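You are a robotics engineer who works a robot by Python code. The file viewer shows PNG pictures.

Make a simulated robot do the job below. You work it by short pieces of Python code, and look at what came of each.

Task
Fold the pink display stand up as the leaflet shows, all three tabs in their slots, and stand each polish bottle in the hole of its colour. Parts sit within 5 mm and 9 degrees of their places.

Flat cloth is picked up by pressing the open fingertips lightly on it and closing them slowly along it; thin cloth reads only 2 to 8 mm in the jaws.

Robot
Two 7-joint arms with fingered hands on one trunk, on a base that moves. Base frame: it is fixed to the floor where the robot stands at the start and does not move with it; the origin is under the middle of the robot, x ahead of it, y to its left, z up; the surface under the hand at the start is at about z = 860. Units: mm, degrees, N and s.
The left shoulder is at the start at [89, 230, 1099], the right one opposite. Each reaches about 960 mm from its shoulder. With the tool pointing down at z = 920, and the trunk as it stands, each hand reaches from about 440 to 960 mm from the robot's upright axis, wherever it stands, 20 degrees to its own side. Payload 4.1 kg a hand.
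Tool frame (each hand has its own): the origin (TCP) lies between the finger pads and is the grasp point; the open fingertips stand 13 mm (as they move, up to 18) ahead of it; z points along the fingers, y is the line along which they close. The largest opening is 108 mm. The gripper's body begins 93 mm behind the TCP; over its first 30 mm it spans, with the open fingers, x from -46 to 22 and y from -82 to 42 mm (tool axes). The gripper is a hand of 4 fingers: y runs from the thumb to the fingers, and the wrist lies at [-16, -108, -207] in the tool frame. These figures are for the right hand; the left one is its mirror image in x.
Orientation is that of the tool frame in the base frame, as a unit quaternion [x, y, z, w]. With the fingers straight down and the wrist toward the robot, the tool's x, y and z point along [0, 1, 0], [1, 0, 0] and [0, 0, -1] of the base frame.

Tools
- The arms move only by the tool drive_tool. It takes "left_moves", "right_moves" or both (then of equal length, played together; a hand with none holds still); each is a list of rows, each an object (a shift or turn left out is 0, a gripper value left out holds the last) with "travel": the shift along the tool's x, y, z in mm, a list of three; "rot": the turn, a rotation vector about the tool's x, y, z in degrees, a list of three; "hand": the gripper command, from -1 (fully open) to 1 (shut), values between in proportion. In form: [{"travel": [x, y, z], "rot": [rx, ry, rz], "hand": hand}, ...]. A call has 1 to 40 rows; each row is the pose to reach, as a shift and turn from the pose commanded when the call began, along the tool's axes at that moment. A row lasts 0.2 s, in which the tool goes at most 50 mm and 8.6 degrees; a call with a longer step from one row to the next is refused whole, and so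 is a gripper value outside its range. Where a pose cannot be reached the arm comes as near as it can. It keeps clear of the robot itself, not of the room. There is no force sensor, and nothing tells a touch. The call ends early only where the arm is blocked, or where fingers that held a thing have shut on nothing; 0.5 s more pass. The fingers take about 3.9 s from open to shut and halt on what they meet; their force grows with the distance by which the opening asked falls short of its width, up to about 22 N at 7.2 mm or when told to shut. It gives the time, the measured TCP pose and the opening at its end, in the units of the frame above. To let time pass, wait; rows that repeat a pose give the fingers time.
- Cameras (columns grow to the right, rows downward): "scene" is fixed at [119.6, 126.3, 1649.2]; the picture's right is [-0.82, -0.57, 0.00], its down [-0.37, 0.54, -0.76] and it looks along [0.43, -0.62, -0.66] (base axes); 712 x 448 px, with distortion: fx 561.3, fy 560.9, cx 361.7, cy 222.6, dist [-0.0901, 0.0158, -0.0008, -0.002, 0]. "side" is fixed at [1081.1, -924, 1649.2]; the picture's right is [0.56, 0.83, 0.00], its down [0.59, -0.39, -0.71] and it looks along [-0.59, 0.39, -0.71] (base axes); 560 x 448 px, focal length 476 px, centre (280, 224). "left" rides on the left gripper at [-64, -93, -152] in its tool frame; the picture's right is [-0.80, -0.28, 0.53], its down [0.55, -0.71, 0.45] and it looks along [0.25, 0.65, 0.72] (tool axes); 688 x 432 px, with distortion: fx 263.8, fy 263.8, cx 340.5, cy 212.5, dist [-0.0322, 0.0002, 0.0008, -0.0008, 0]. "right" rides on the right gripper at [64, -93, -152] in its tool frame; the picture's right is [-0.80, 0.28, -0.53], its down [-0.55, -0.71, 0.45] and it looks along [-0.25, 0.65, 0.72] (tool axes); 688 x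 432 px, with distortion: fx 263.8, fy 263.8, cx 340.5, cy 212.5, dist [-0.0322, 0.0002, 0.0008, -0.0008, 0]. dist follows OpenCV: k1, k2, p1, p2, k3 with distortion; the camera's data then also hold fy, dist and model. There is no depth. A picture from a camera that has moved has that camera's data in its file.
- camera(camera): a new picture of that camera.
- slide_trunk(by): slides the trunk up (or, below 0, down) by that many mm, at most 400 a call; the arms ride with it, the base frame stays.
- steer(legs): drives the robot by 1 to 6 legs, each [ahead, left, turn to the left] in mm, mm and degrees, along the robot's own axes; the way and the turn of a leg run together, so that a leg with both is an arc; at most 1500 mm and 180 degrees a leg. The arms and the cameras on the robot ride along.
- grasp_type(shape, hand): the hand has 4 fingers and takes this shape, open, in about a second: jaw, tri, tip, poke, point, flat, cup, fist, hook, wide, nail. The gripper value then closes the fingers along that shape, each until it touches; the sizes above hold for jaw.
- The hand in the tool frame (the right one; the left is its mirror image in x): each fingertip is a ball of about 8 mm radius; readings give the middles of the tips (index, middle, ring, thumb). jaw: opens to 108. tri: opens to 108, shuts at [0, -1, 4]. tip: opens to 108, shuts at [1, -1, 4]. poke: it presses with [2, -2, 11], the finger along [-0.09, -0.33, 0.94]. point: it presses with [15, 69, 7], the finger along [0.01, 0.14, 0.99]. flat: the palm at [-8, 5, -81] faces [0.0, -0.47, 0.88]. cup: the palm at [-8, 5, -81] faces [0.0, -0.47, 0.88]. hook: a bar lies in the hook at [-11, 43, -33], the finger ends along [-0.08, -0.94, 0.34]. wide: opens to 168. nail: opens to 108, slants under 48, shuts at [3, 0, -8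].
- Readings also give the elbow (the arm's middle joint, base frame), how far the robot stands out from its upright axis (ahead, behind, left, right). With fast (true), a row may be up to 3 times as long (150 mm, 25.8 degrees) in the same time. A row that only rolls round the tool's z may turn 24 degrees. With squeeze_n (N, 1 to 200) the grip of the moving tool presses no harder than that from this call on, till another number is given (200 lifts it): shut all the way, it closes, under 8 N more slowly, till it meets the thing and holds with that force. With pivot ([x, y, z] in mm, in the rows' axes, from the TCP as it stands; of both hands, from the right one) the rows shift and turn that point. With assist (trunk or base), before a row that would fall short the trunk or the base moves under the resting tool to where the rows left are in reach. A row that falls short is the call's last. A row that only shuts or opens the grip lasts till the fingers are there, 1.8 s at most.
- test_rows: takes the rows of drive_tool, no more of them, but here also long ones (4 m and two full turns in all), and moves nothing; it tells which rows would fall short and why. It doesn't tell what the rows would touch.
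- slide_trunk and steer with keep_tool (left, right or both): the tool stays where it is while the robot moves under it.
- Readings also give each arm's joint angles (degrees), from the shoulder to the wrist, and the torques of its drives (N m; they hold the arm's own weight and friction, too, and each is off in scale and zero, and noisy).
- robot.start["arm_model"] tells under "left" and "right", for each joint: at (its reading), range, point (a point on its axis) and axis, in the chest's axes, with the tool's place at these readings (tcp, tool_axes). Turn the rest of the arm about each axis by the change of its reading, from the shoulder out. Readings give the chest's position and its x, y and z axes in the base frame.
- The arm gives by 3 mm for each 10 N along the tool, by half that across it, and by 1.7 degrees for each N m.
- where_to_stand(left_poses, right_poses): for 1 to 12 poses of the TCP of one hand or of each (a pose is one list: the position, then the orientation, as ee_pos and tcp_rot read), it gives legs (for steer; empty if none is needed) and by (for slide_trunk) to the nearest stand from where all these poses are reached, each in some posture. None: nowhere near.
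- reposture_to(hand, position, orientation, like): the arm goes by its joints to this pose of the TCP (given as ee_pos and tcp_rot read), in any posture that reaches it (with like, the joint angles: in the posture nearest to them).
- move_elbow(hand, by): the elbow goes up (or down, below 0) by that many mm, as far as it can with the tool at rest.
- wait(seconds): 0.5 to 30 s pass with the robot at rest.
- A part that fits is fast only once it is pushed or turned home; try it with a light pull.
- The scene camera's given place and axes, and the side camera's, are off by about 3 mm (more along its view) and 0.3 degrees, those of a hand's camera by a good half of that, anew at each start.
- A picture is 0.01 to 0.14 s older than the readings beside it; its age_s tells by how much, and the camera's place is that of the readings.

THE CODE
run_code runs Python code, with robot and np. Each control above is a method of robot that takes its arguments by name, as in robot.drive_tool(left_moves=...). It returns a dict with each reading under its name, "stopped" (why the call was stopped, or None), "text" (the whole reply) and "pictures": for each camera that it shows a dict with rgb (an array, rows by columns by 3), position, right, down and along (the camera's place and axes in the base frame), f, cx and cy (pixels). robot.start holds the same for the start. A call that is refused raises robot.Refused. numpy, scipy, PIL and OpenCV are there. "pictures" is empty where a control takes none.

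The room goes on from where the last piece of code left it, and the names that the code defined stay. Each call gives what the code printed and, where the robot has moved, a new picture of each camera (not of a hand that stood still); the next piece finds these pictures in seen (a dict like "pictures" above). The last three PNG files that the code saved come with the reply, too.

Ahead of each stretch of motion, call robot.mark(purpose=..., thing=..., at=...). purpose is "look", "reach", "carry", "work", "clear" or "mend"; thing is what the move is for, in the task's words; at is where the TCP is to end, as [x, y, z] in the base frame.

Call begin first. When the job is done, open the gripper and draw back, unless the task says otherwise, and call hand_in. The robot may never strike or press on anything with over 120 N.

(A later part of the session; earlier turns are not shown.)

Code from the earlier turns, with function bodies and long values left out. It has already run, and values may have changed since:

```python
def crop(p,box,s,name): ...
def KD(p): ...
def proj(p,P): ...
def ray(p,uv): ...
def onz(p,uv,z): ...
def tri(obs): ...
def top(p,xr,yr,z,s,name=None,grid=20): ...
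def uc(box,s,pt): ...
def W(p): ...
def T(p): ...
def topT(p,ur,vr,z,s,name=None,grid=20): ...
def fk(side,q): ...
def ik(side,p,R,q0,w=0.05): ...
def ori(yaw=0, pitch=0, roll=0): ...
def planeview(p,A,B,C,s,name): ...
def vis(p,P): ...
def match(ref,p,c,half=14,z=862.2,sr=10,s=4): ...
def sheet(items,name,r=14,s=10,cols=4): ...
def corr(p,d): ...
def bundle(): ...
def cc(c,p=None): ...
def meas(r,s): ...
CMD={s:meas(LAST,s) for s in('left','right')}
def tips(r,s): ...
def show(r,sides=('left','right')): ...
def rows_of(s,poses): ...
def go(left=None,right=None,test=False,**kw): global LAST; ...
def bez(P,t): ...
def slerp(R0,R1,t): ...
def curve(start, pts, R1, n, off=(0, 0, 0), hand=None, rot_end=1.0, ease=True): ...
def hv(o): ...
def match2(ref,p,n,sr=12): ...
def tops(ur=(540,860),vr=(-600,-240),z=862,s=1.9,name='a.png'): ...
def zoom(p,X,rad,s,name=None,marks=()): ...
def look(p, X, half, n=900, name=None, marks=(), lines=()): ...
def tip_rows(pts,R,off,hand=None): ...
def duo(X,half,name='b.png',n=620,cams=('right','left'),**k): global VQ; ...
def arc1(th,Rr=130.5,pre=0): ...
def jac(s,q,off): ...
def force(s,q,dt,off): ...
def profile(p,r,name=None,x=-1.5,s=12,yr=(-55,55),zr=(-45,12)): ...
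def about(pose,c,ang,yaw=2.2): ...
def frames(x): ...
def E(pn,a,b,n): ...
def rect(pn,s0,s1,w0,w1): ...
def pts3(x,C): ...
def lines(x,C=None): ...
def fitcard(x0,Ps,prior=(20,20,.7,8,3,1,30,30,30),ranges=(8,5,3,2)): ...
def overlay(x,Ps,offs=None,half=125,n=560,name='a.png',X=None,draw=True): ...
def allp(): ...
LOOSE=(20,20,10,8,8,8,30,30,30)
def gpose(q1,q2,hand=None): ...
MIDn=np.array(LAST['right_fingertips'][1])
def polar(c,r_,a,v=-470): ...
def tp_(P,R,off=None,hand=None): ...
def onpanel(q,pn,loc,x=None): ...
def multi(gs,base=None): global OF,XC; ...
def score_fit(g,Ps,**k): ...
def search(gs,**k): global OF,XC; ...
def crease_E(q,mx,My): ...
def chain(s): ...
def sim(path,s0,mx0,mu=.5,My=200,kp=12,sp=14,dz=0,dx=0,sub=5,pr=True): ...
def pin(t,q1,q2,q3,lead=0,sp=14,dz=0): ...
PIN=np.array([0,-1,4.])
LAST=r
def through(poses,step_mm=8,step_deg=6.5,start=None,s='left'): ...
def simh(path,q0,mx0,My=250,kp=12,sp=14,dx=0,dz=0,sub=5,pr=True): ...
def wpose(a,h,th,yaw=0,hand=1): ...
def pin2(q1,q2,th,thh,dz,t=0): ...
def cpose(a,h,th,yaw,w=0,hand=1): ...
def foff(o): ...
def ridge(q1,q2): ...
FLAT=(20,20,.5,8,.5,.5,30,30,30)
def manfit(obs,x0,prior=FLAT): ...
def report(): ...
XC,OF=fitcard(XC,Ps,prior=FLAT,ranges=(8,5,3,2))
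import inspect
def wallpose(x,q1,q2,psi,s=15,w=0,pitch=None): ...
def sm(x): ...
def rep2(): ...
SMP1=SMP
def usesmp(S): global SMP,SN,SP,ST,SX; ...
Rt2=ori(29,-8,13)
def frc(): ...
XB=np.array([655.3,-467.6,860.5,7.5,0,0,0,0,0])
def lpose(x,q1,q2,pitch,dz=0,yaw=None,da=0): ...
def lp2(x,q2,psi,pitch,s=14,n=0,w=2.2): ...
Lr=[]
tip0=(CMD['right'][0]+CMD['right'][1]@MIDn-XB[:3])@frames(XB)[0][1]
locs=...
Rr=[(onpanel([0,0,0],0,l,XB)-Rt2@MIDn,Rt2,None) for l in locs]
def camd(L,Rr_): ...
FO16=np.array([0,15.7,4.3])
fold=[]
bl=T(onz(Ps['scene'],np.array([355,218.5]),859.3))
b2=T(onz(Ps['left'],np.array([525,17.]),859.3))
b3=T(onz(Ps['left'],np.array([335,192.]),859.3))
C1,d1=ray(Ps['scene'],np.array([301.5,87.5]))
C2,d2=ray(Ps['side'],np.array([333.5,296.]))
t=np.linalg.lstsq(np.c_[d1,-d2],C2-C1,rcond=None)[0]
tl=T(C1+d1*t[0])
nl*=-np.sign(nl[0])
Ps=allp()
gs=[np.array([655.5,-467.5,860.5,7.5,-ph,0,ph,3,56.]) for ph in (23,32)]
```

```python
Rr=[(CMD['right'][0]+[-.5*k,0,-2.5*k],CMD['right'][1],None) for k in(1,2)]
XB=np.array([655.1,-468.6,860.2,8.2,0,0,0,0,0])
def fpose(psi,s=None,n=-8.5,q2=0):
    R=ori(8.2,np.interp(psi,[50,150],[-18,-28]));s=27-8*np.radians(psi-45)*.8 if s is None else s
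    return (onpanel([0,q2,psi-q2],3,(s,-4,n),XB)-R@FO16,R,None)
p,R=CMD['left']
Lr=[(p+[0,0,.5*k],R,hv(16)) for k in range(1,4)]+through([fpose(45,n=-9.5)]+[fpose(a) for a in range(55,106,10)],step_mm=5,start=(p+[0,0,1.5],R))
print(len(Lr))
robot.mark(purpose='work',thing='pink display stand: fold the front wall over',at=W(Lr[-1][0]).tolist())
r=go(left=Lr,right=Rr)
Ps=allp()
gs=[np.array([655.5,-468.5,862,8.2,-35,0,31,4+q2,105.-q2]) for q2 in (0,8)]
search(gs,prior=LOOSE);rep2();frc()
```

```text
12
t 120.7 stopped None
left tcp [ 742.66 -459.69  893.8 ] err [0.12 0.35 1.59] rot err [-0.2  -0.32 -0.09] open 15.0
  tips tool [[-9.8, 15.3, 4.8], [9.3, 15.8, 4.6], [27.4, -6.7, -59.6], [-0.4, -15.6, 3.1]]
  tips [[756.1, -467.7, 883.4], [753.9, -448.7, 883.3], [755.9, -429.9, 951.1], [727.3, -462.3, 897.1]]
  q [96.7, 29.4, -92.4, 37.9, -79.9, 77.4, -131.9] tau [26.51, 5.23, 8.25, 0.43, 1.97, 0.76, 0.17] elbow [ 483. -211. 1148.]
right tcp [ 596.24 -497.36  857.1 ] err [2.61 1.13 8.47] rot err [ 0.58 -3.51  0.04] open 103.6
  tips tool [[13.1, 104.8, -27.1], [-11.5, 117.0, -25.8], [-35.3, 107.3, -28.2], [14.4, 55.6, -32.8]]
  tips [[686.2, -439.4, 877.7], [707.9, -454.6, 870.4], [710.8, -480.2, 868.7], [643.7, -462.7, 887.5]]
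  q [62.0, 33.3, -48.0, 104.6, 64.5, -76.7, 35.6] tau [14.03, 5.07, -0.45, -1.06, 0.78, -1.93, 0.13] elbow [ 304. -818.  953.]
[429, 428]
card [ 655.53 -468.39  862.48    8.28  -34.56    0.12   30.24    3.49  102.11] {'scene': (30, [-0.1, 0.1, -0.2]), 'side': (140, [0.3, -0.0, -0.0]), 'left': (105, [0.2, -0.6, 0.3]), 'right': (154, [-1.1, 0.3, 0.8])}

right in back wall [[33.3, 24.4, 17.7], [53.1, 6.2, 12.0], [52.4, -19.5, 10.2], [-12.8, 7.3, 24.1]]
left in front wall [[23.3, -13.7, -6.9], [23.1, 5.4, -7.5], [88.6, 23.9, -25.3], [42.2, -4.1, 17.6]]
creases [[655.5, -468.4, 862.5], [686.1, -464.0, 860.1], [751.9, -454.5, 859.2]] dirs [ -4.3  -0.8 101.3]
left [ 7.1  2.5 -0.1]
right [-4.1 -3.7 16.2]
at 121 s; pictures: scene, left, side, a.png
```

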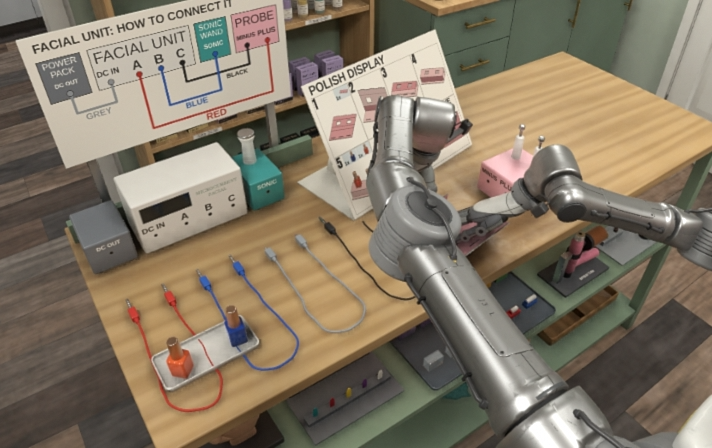

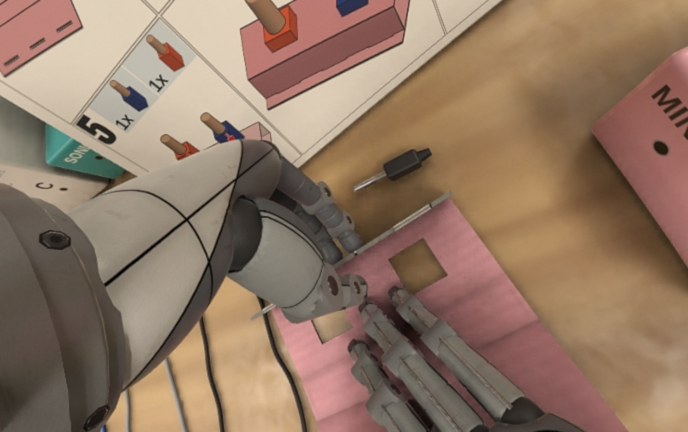

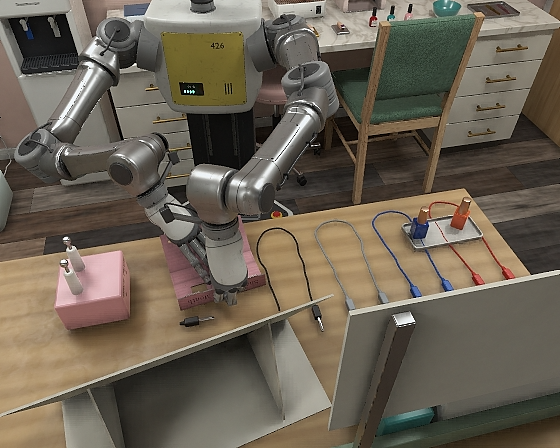

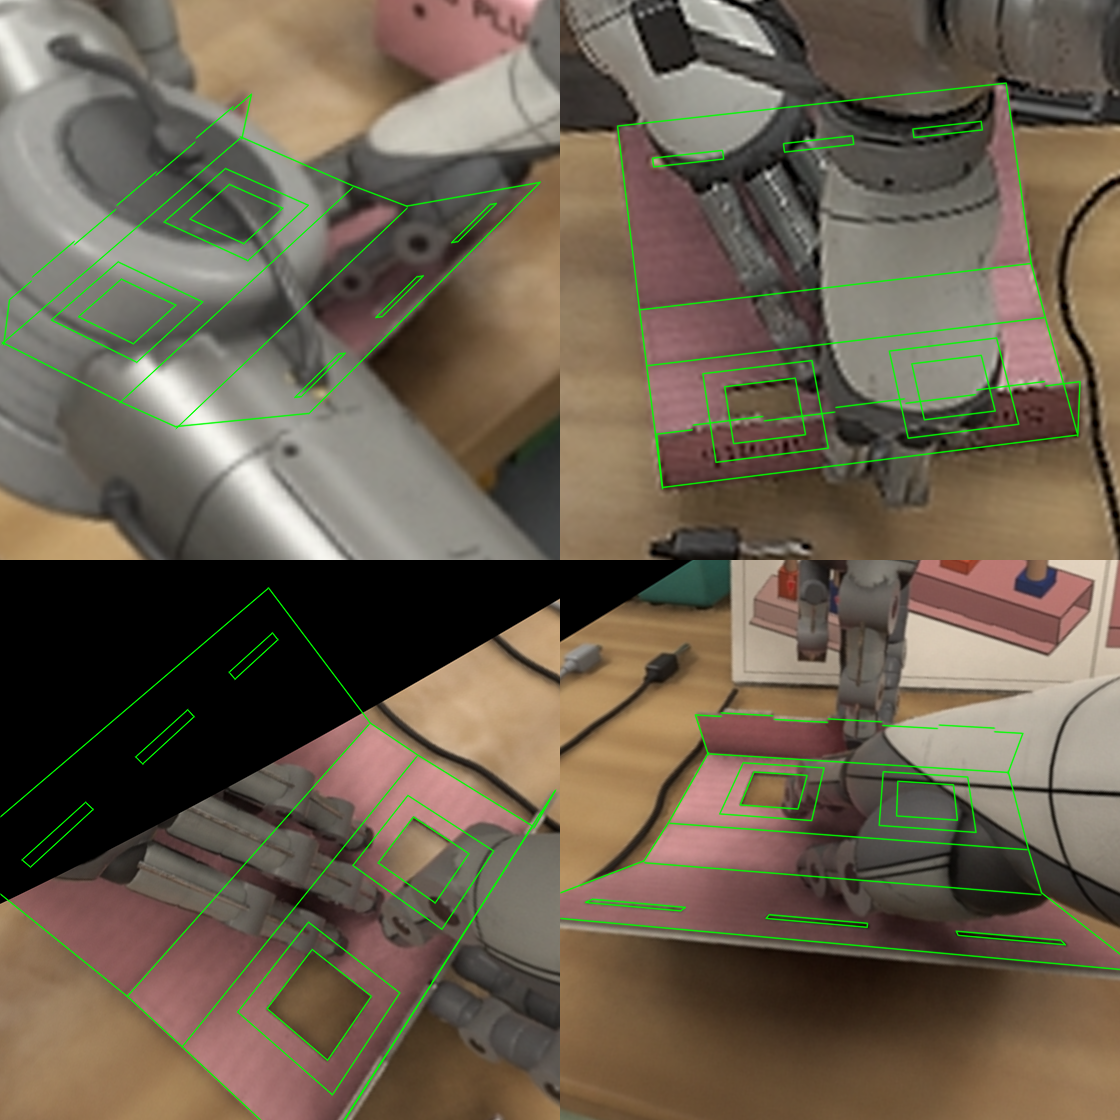

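```python
Lr=[fpose(a,s=21-8*np.radians(a-105)*.6) for a in(109,116,124,131,137,140)]
robot.mark(purpose='work',thing='pink display stand: fold the front wall over',at=W(Lr[-1][0]).tolist())
r=go(left=Lr)
Ps=allp()
search([np.array([655.5,-468.5,862,8.2,-35,0,31,4,135.])],prior=LOOSE);rep2();frc()
```

```text
t 122.8 stopped None
left tcp [ 735.08 -461.42  892.  ] err [3.11 0.15 2.72] rot err [-0.1  -0.55 -0.  ] open 14.9
  tips tool [[-9.7, 15.0, 4.7], [9.0, 13.2, 3.1], [27.4, -6.7, -59.6], [-0.4, -15.6, 3.1]]
  tips [[747.7, -469.4, 881.1], [744.1, -451.0, 883.3], [751.5, -431.2, 948.3], [719.9, -464.0, 896.2]]
  q [96.1, 28.6, -91.6, 36.1, -78.2, 79.7, -133.3] tau [25.72, 5.2, 7.36, -0.53, 1.72, 0.74, 0.19] elbow [ 485. -213. 1140.]
[458]
card [ 654.68 -468.75  862.22    8.29  -34.86    0.11   30.13    3.27  136.06] {'scene': (43, [-0.4, 0.0, -0.3]), 'side': (134, [0.2, 0.2, 0.0]), 'left': (136, [0.7, -1.1, 0.3]), 'right': (145, [0.1, -0.1, 1.4])}

right in back wall [[34.1, 24.3, 19.7], [52.4, 4.8, 10.4], [50.9, -19.7, 10.5], [-14.0, 6.1, 22.4]]
left in front wall [[20.3, -14.0, -12.4], [22.5, 4.7, -13.3], [61.6, 23.4, -66.1], [49.7, -4.6, -4.0]]
creases [[654.7, -468.7, 862.2], [685.3, -464.3, 859.7], [751.1, -454.8, 858.0]] dirs [ -4.7  -1.5 134.6]
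left [6.3 1.9 1.1]
right [ 1.9  0.8 15.9]
at 123 s; pictures: scene, left, side, a.png
```

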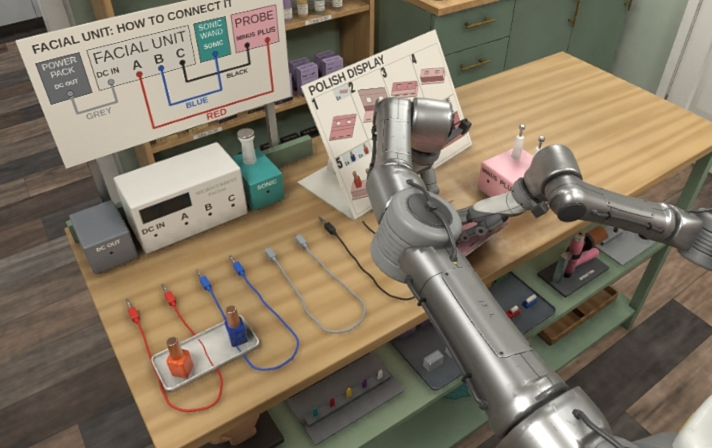

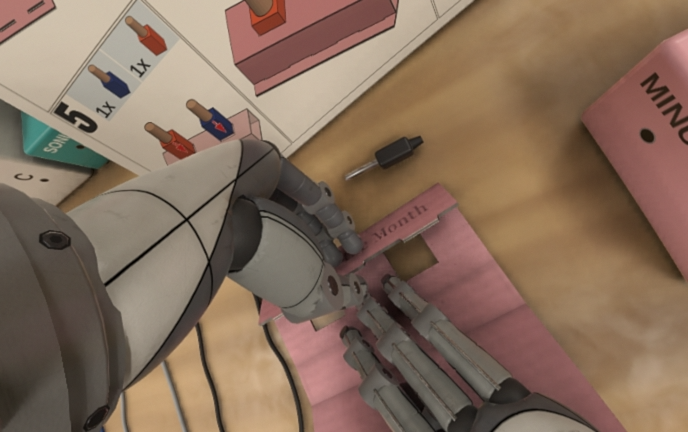

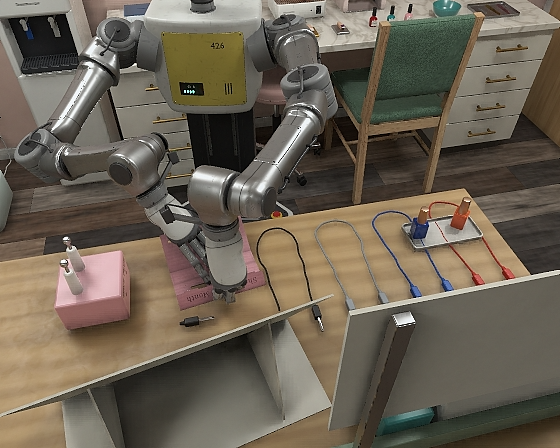

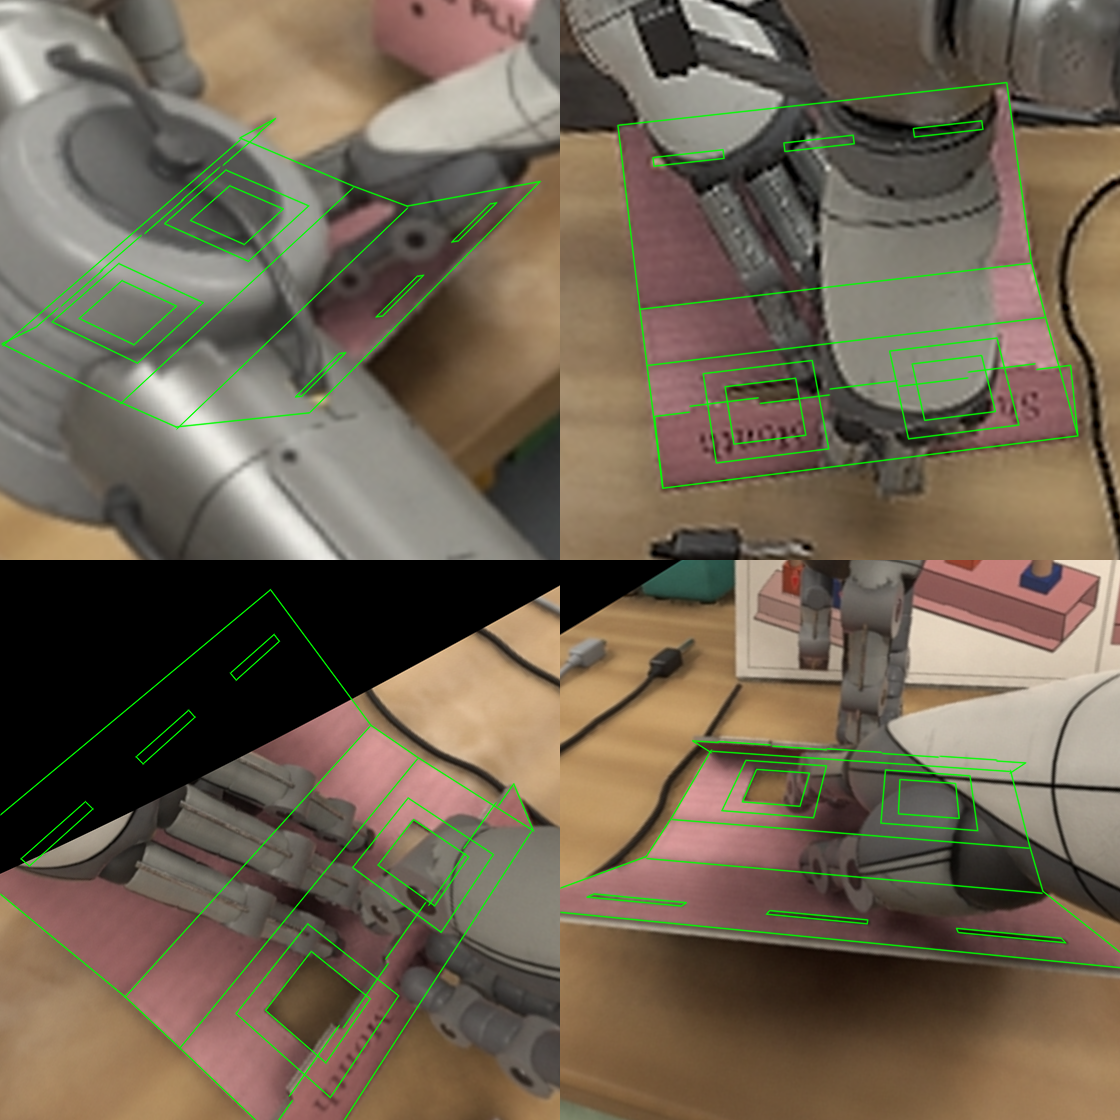

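```python
XB=np.array([654.7,-468.7,860.2,8.3,0,0,0,0,0])
Lr=[fpose(144,s=16.5),fpose(148,s=15),fpose(150,s=13.5)]
Fb=frames(XB)[0][1]
tip0=(CMD['right'][0]+CMD['right'][1]@MIDn-XB[:3])@Fb;print(tip0)
Rr=[(CMD['right'][0],CMD['right'][1],None)]*2+[(onpanel([0,0,0],0,l,XB)-Rt2@MIDn,Rt2,None) for l in[(50,5,-3),(51,5,7),(49,5,16),(42,6,21),(31,7,24),(18,8,27),(4,9,31),(-10,10,36),(-24,11,41),(-37,12,45),(-48,13,46),(-56,13,44)]]
robot.mark(purpose='reach',thing='front lip of the pink display stand',at=W(Rr[-1][0]).tolist())
r=go(left=Lr,right=Rr)
Ps=allp()
search([np.array([654.5,-468.7,862,8.2,-ph,0,ph-4,4,143.]) for ph in(25,33)],prior=LOOSE);rep2();frc();report()
```

```text
[49.83  5.45 -9.7 ]
t 126.5 stopped None
left tcp [ 733.57 -462.21  884.4 ] err [ 0.9  -0.87 -1.08] rot err [-0.15  0.06 -0.14] open 15.5
  tips tool [[-8.5, 15.9, 4.9], [10.7, 15.6, 4.3], [27.4, -6.7, -59.6], [-0.5, -17.0, 3.0]]
  tips [[746.4, -469.0, 872.6], [743.7, -450.0, 873.2], [751.6, -431.8, 940.1], [717.4, -465.0, 889.8]]
  q [95.4, 28.2, -91.3, 35.0, -77.4, 80.4, -134.2] tau [27.25, 8.53, 7.39, -1.85, 0.76, -0.2, 0.28] elbow [ 485. -216. 1137.]
right tcp [ 488.12 -506.19  902.  ] err [ 0.31  0.1  -0.33] rot err [-0.32  0.03  0.07] open 0.0
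  tips tool [[13.1, 104.3, -25.7], [-11.3, 115.3, -21.3], [-34.3, 104.6, -25.0], [13.7, 53.4, -30.0]]
  tips [[578.4, -447.9, 914.8], [597.8, -463.3, 903.7], [599.7, -488.9, 903.8], [535.1, -472.4, 926.4]]
  q [61.1, 41.6, -44.0, 125.7, 71.2, -85.5, 49.5] tau [21.99, 5.94, 6.27, 0.78, -1.19, 0.51, -0.15] elbow [ 278. -864.  973.]
[387, 387]
card [ 642.38 -471.37  860.21   10.25  -35.67    0.22   35.46   20.25  100.83] {'scene': (40, [-0.1, -0.0, -0.0]), 'side': (121, [0.0, -0.1, 0.1]), 'left': (119, [0.9, 0.3, 1.0]), 'right': (107, [-0.6, 0.5, -1.3])}

right in back wall [[-59.0, 34.5, 54.3], [-42.6, 15.9, 43.3], [-45.3, -9.6, 43.4], [-106.1, 18.0, 65.7]]
left in front wall [[-13.5, -15.9, -2.7], [-13.4, 3.3, -3.6], [38.3, 20.0, -47.3], [15.4, -6.8, 12.4]]
creases [[642.4, -471.4, 860.2], [672.9, -465.9, 860.1], [734.4, -455.0, 882.9]] dirs [ -0.2  20.  120.9]
left [ 0.9 -0.4 -0.8]
right [-4.7 -3.6  3.6]
right [[-79.6, 34.5, 10.0], [-59.8, 15.9, 10.5], [-62.1, -9.6, 9.1], [-124.5, 18.0, -8.0]]
left [[76.2, -15.9, 70.1], [76.5, 3.3, 70.9], [46.5, 20.0, 131.6], [43.6, -6.8, 67.7]]
chain [[-84.5, 0.0], [0.0, 0.0], [25.2, 18.0], [62.7, 72.9], [32.0, 86.3]]
at 127 s; pictures: scene, right, left, side, a.png
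```

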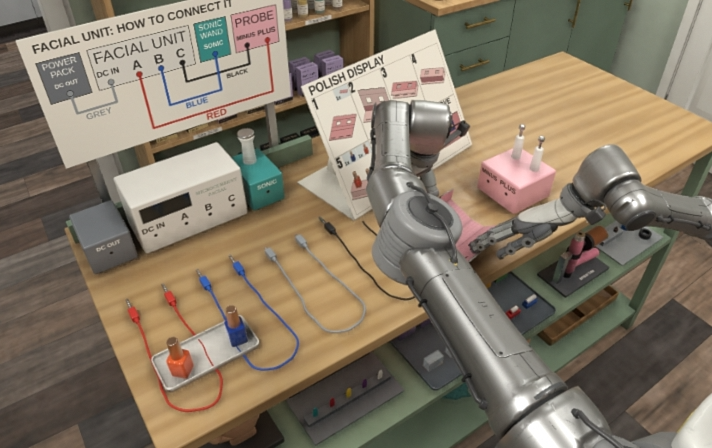

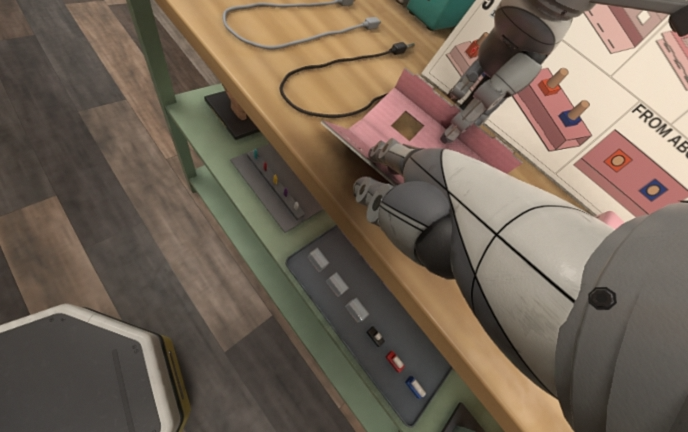

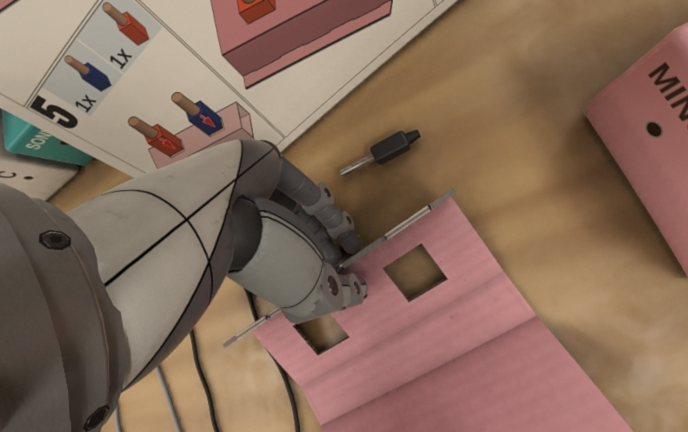

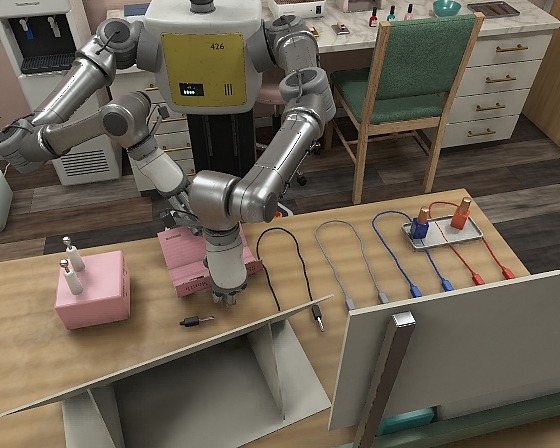

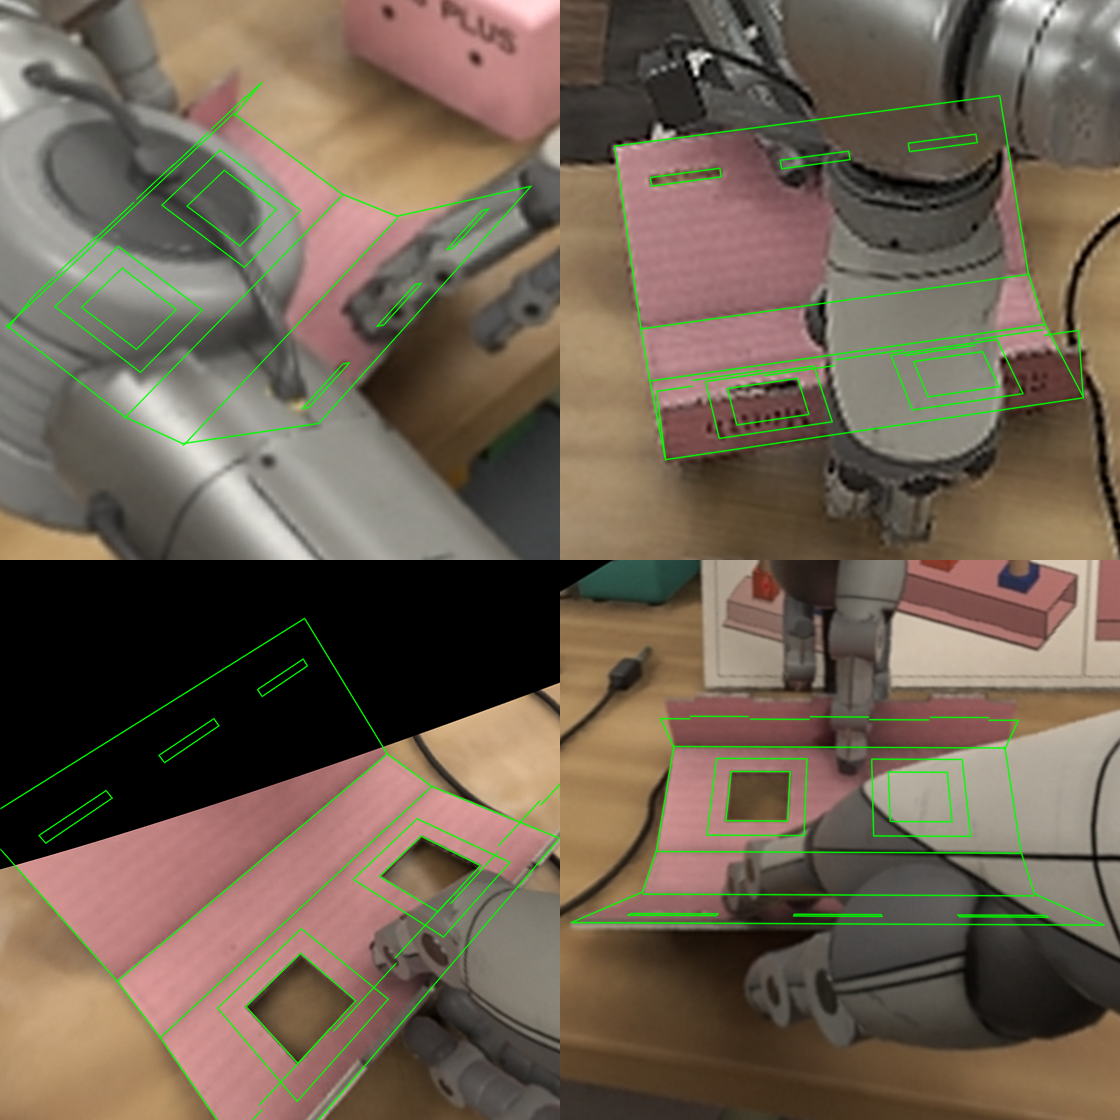

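```python
g=XC.copy();g[8]=72
search([g],prior=LOOSE);rep2()
X0=XC.copy();F0=frames(X0);th0=(tips(LAST,'left')[3]-F0[3][0])@F0[3][1];print(th0)
ea=np.array([np.cos(np.radians(X0[3])),np.sin(np.radians(X0[3])),0]);ew=np.array([-ea[1],ea[0],0])
tipc=(CMD['right'][0]+CMD['right'][1]@MIDn-F0[0][0])@F0[0][1];print(tipc)
N=18;Lr=[];Rr=[]
for i in range(1,N+1):
    t=.4*i/N+.6*sm(i/N);A=np.clip(t/.55,0,1);x=X0.copy();x[:3]+=ea*10*A;x[4]*=1-A;x[5]=0
    k=np.interp(t,[0,.55,1],[0,.25,1]);q=[X0[6]+(64-X0[6])*k,X0[7]+(44-X0[7])*k,X0[8]]
    B=sm(t/.45);E=onpanel(q,3,(33.5,-3,0),x)-ea*10-[0,0,8];P=onpanel(q,3,th0,x)*(1-B)+E*B
    op=min(58,16+5*i);R=ori(X0[3],-28+23*sm(t/.45));off=np.array([0,-8.5-op/2,3.5]);Lr.append((P-R@off,R,hv(op)))
    Rt=ori(29+2*A,-8,13);Rr.append((onpanel(q,0,(tipc[0]+5*A,tipc[1]-2*A,tipc[2]+(7-tipc[2])*A),x)-Rt@MIDn,Rt,None))
    F=frames(np.r_[x[:6],q]);fg=Lr[-1][0]+R@foff(op)
    print(i,np.round([x[4],*q]),'thumb',((P-F[3][0])@F[3][1]).round(),'fingers/wall',((fg-F[3][0])@F[3][1]).round(),'z',fg[2].round(),fg[0].round(),camd(Lr[-1],Rr[-1]))
go(left=Lr,right=Rr,test=True)
```

```text
[430]
card [ 642.19 -471.47  860.13   10.29  -35.84    0.32   35.89   19.63   78.72] {'scene': (50, [-0.1, -0.1, 0.0]), 'side': (127, [0.1, -0.1, 0.0]), 'left': (111, [1.0, 0.4, 1.0]), 'right': (142, [-1.0, 0.4, -1.1])}

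right in back wall [[-58.6, 34.6, 54.6], [-42.2, 16.0, 43.5], [-44.9, -9.5, 43.7], [-105.6, 18.2, 66.2]]
left in front wall [[-11.1, -15.8, -7.8], [-10.7, 3.4, -8.6], [53.8, 20.2, -29.2], [9.9, -6.7, 17.2]]
creases [[642.2, -471.5, 860.1], [672.7, -466.0, 860.2], [734.4, -455.1, 882.5]] dirs [ 0.  19.7 98.4]
[ 9.87 -6.69 17.2 ]
[-60.43  15.49  10.63]
1 [-34.  36.  20.  79.] thumb [10. -7. 17.] fingers/wall [-14.  -7. -11.] z 875.0 748.0 224
2 [-32.  37.  20.  79.] thumb [11. -6. 17.] fingers/wall [-17.  -6. -14.] z 878.0 752.0 225
3 [-29.  37.  21.  79.] thumb [13. -6. 16.] fingers/wall [-20.  -6. -18.] z 884.0 755.0 224
4 [-25.  38.  21.  79.] thumb [16. -6. 16.] fingers/wall [-21.  -6. -21.] z 893.0 757.0 220
5 [-21.  39.  22.  79.] thumb [20. -5. 15.] fingers/wall [-21.  -5. -25.] z 906.0 758.0 213
6 [-17.  40.  23.  79.] thumb [26. -4. 14.] fingers/wall [-19.  -4. -29.] z 919.0 756.0 203
7 [-13.  40.  24.  79.] thumb [31. -3. 13.] fingers/wall [-19.  -3. -31.] z 932.0 753.0 192
8 [-8. 41. 24. 79.] thumb [35. -3. 13.] fingers/wall [-22.  -3. -31.] z 941.0 748.0 185
9 [-3. 42. 25. 79.] thumb [37. -3. 12.] fingers/wall [-27.  -3. -26.] z 944.0 740.0 181
10 [-0. 44. 27. 79.] thumb [38. -3. 12.] fingers/wall [-29.  -3. -19.] z 946.0 731.0 175
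11 [-0. 47. 29. 79.] thumb [39. -3. 11.] fingers/wall [-31.  -3. -12.] z 946.0 721.0 167
12 [-0. 50. 32. 79.] thumb [40. -3. 11.] fingers/wall [-32.  -3.  -6.] z 945.0 712.0 158
13 [-0. 53. 35. 79.] thumb [41. -3. 10.] fingers/wall [-32.  -3.   1.] z 944.0 703.0 150
14 [-0. 56. 37. 79.] thumb [42. -3.  9.] fingers/wall [-32.  -3.   7.] z 941.0 696.0 143
15 [-0. 59. 39. 79.] thumb [43. -3.  9.] fingers/wall [-31.  -3.  12.] z 939.0 689.0 136
16 [-0. 61. 41. 79.] thumb [44. -3.  8.] fingers/wall [-30.  -3.  17.] z 936.0 683.0 130
17 [-0. 63. 43. 79.] thumb [44. -3.  7.] fingers/wall [-29.  -3.  20.] z 934.0 679.0 125
18 [-0. 64. 44. 79.] thumb [44. -3.  7.] fingers/wall [-28.  -3.  23.] z 932.0 676.0 121
every row is in reach
left fingertips at the last pose, as now bent (base frame): [[441.0, -685.0, 933.0], [445.0, -666.0, 934.0], [431.0, -646.0, 1000.0], [411.0, -670.0, 938.0]]
right fingertips at the last pose, as now bent (base frame): [[375.0, -627.0, 878.0], [388.0, -648.0, 866.0], [382.0, -673.0, 866.0], [326.0, -636.0, 889.0]]
at 127 s; pictures: scene, side, a.png
```

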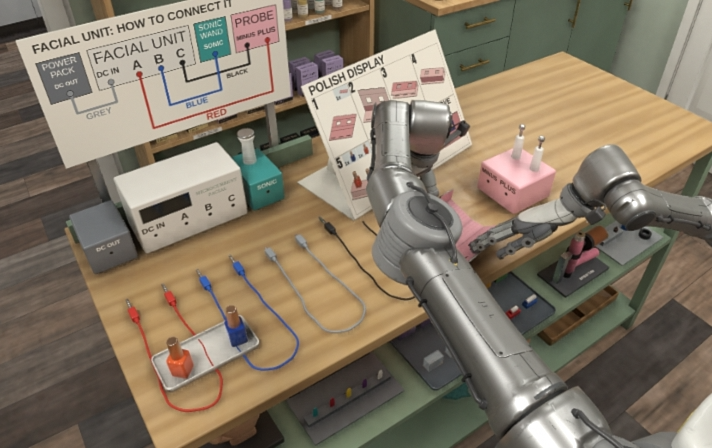

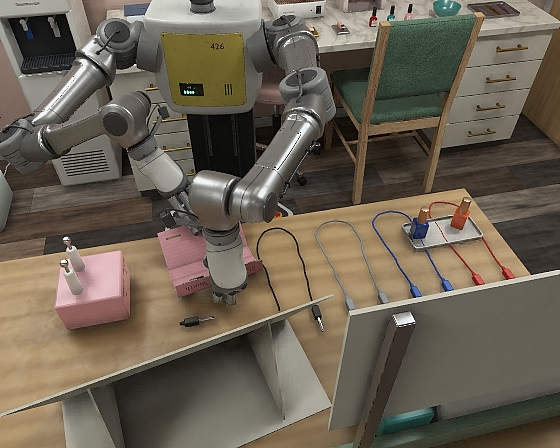

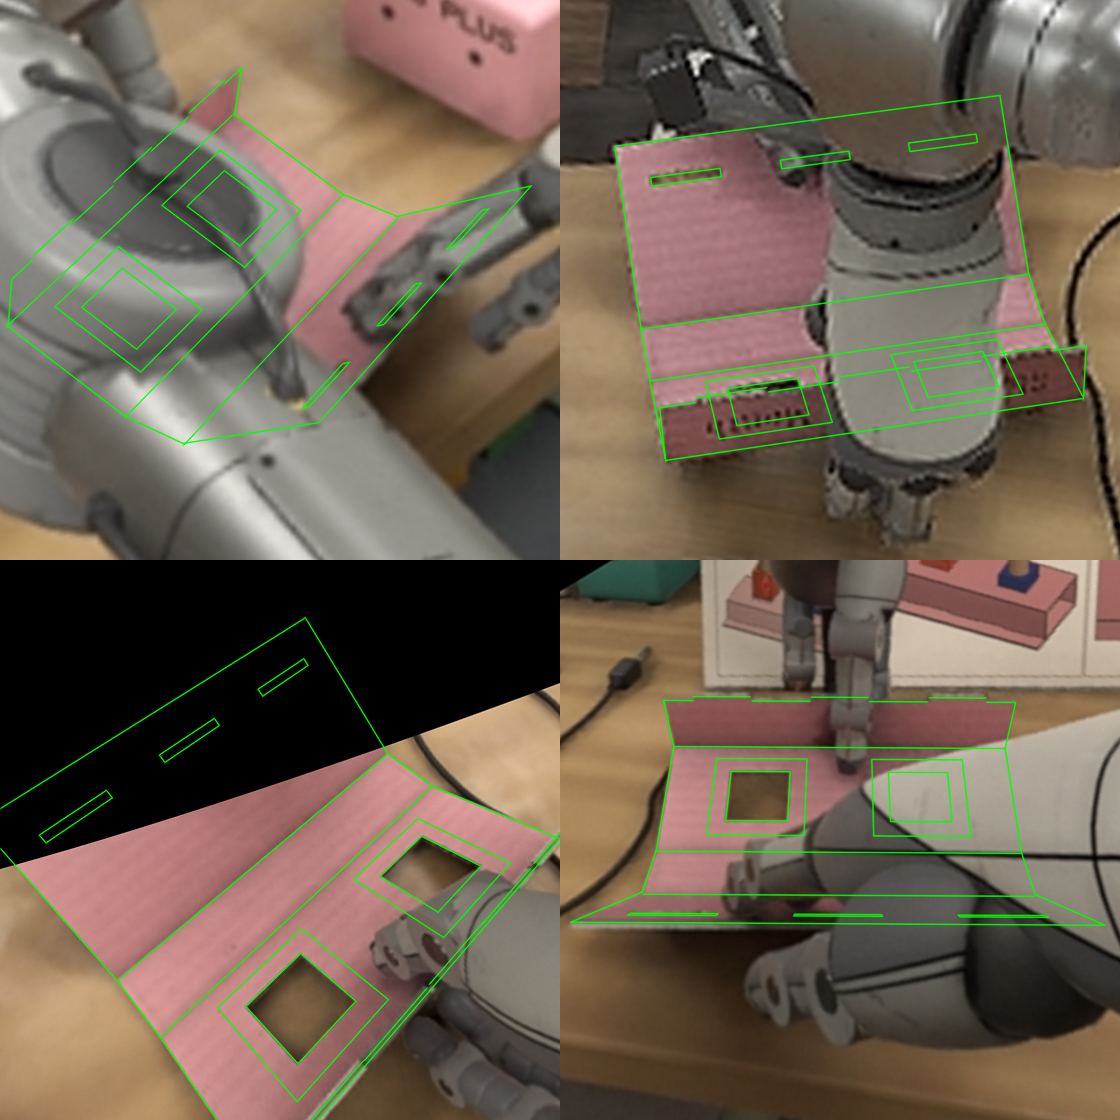

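```python
robot.mark(purpose='work',thing='pink display stand: raise the back wall',at=W(Lr[-1][0]).tolist())
r=go(left=Lr,right=Rr)
Ps=allp();usesmp(SMP1)
search([np.array([u,-470.5,860.5,10.3,0,0,q1,q2,79.]) for u in(644,652) for q1,q2 in((64,44),(55,40),(60,52))],prior=FLAT);rep2();report()
```

```text
t 130.6 stopped None
left tcp [ 640.62 -474.01  942.3 ] err [0.42 0.87 2.77] rot err [-0.16 -0.25  0.08] open 57.4
  tips tool [[-8.7, 36.5, 4.2], [8.9, 35.1, 4.0], [27.4, -6.7, -59.6], [4.1, -37.1, 2.8]]
  tips [[677.6, -476.1, 935.1], [673.1, -459.0, 935.4], [634.0, -447.2, 1002.2], [603.3, -476.7, 942.6]]
  q [111.2, 39.7, -99.6, 81.2, -94.4, 73.5, -91.8] tau [19.19, 4.35, 8.63, -1.97, 1.0, 0.04, 0.14] elbow [ 456. -166. 1252.]
right tcp [ 487.01 -513.05  866.7 ] err [-0.03 -0.56  1.44] rot err [-0.13 -0.57  0.05] open 0.0
  tips tool [[13.1, 104.3, -25.7], [-10.7, 113.9, -21.4], [-34.3, 104.6, -25.0], [13.7, 53.4, -30.0]]
  tips [[575.1, -451.7, 880.6], [593.7, -466.6, 870.1], [597.8, -491.9, 869.7], [532.5, -477.7, 891.6]]
  q [57.0, 41.9, -46.0, 125.4, 68.0, -82.3, 45.2] tau [19.53, 6.62, 5.22, 1.5, -0.31, -0.03, -0.07] elbow [ 265. -869.  952.]
[451, 451, 398, 360, 358, 357]
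card [ 644.36 -471.4   860.31   10.24    0.07    0.19   12.38   77.11   84.31] {'scene': (53, [0.1, 0.2, -0.2]), 'side': (146, [0.1, -0.2, 0.0]), 'left': (120, [0.2, -0.8, -0.0]), 'right': (132, [-0.9, 0.4, -0.5])}

right in back wall [[-58.8, 31.7, 33.7], [-45.8, 13.8, 20.1], [-46.2, -11.8, 19.8], [-101.8, 13.7, 54.5]]
left in front wall [[-0.9, -10.3, -1.8], [0.5, 7.3, -1.8], [43.8, 26.2, -64.3], [72.7, 2.4, -1.3]]
creases [[644.4, -471.4, 860.3], [674.2, -466.0, 867.0], [674.7, -466.2, 933.5]] dirs [ 12.4  89.6 173.9]
right [[-64.6, 31.7, 20.3], [-49.0, 13.8, 9.8], [-49.4, -11.8, 9.5], [-111.2, 13.7, 31.4]]
left [[32.0, -10.3, 74.8], [30.6, 7.3, 75.0], [-5.7, 26.2, 141.8], [-41.3, 2.4, 82.3]]
chain [[-84.5, 0.0], [0.0, 0.0], [30.3, 6.6], [30.9, 73.1], [-2.4, 76.8]]
at 131 s; pictures: scene, right, left, side, a.png
```

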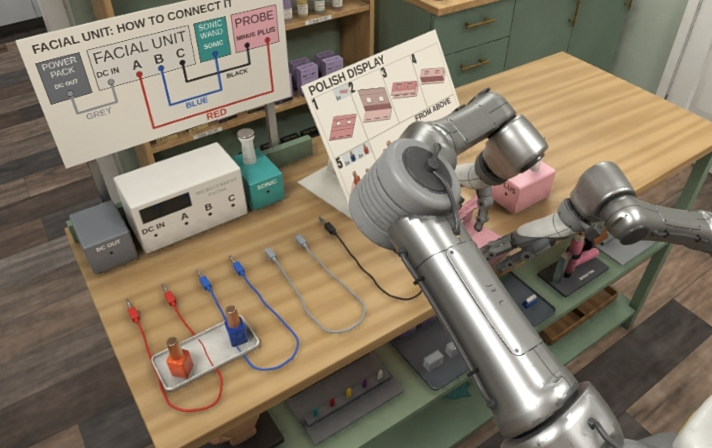

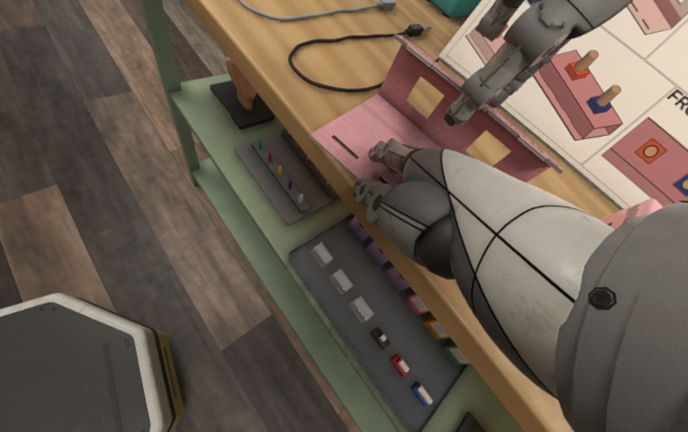

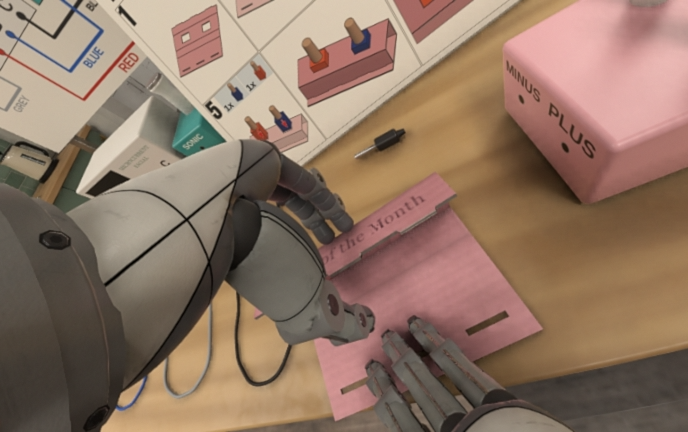

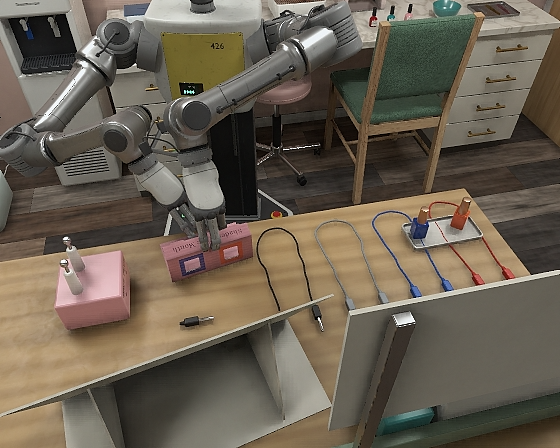

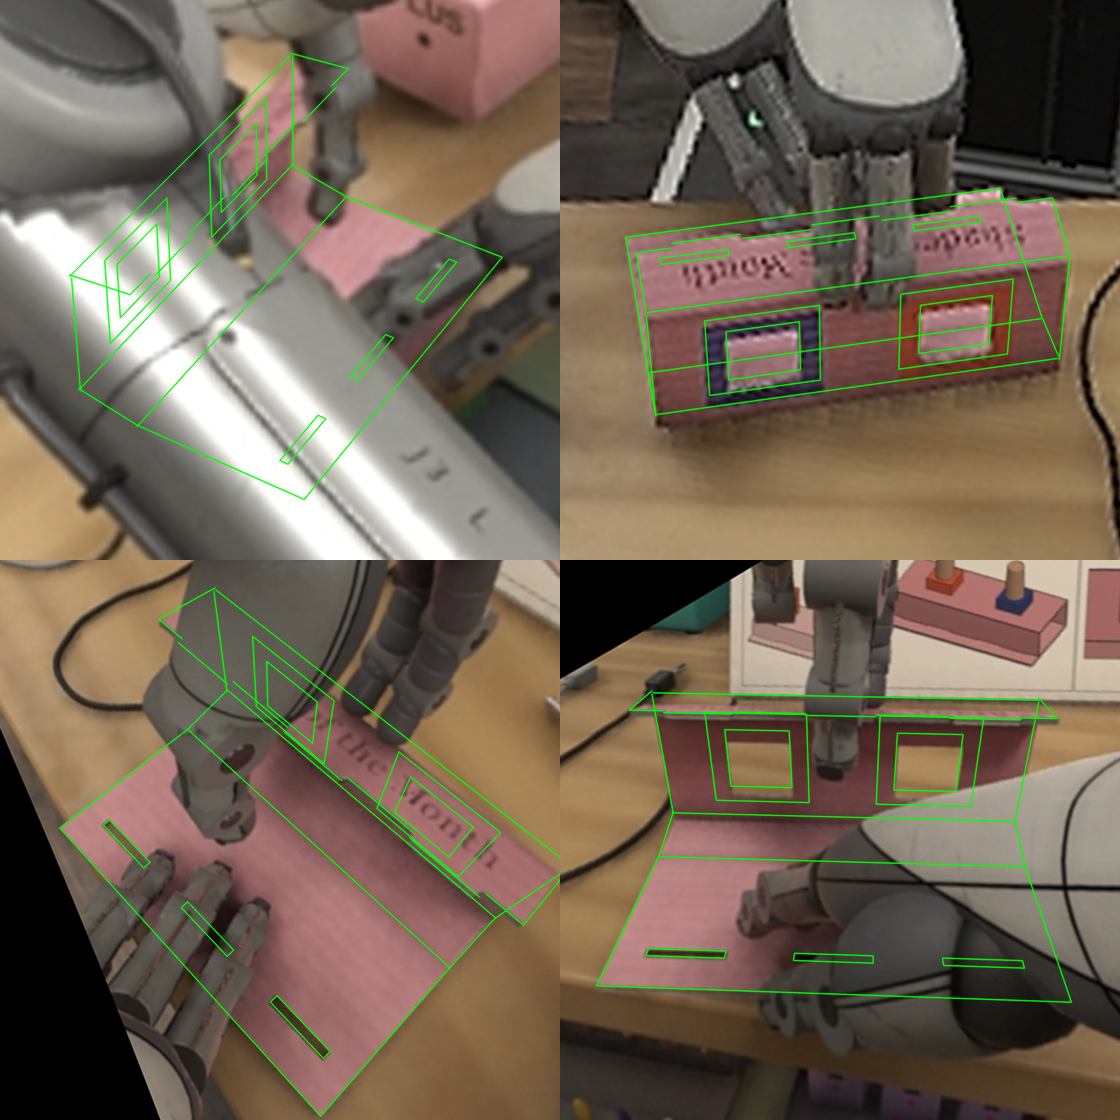

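```python
p,R=CMD['left']
Lr=curve(CMD['left'],[p+[0,0,22],p+ea*14+[0,0,34]],ori(10.3,-12),8)
robot.mark(purpose='mend',thing='pink display stand: let the back wall rise',at=W(Lr[-1][0]).tolist())
r=go(left=Lr)
Ps=allp()
search([np.array([644.4,-471.4,860.5,10.3,0,0,q1,q2,79.]) for q1,q2 in((68,46),(55,46),(45,50),(35,50),(25,50),(15,50),(35,40),(25,60))],prior=FLAT);rep2();report()
```

```text
t 132.8 stopped None
left tcp [ 653.5  -473.24  975.3 ] err [-0.47 -0.86  1.77] rot err [-0.26  0.08 -0.05] open 58.0
  tips tool [[-8.3, 37.4, 3.3], [9.7, 37.0, 4.2], [27.4, -6.7, -59.6], [4.1, -37.1, 2.8]]
  tips [[690.3, -475.1, 964.3], [686.5, -457.5, 963.4], [654.5, -445.0, 1034.9], [616.5, -475.7, 980.3]]
  q [110.1, 40.2, -96.3, 72.0, -86.1, 77.0, -103.6] tau [23.7, 6.41, 9.88, -3.59, 0.35, -0.09, 0.24] elbow [ 457. -163. 1246.]
[471, 470, 470, 470, 403, 403, 401, 254]
card [ 644.43 -471.07  860.46   10.14    0.22    0.24   19.19   63.79   47.33] {'scene': (72, [0.2, 0.3, -0.1]), 'side': (137, [0.0, -0.3, 0.1]), 'left': (129, [-0.8, -0.4, 0.3]), 'right': (133, [-0.8, 0.4, -1.5])}

right in back wall [[-54.7, 31.3, 40.0], [-42.2, 13.7, 23.7], [-41.9, -12.1, 24.5], [-94.9, 13.2, 66.0]]
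left in front wall [[16.1, -11.6, -23.4], [15.8, 6.4, -22.4], [89.2, 24.7, -46.5], [75.6, 0.8, 21.4]]
creases [[644.4, -471.1, 860.5], [673.2, -466.0, 870.8], [681.0, -464.9, 936.8]] dirs [ 19.4  83.2 130.5]
right [[-64.9, 31.3, 19.8], [-47.6, 13.7, 8.5], [-47.6, -12.1, 9.4], [-111.3, 13.2, 31.1]]
left [[44.8, -11.6, 103.7], [44.2, 6.4, 102.7], [15.1, 24.7, 174.2], [-27.9, 0.8, 120.0]]
chain [[-84.5, 0.0], [0.0, 0.0], [29.3, 10.2], [37.4, 76.2], [15.7, 101.7]]
at 133 s; pictures: scene, left, side, a.png
```

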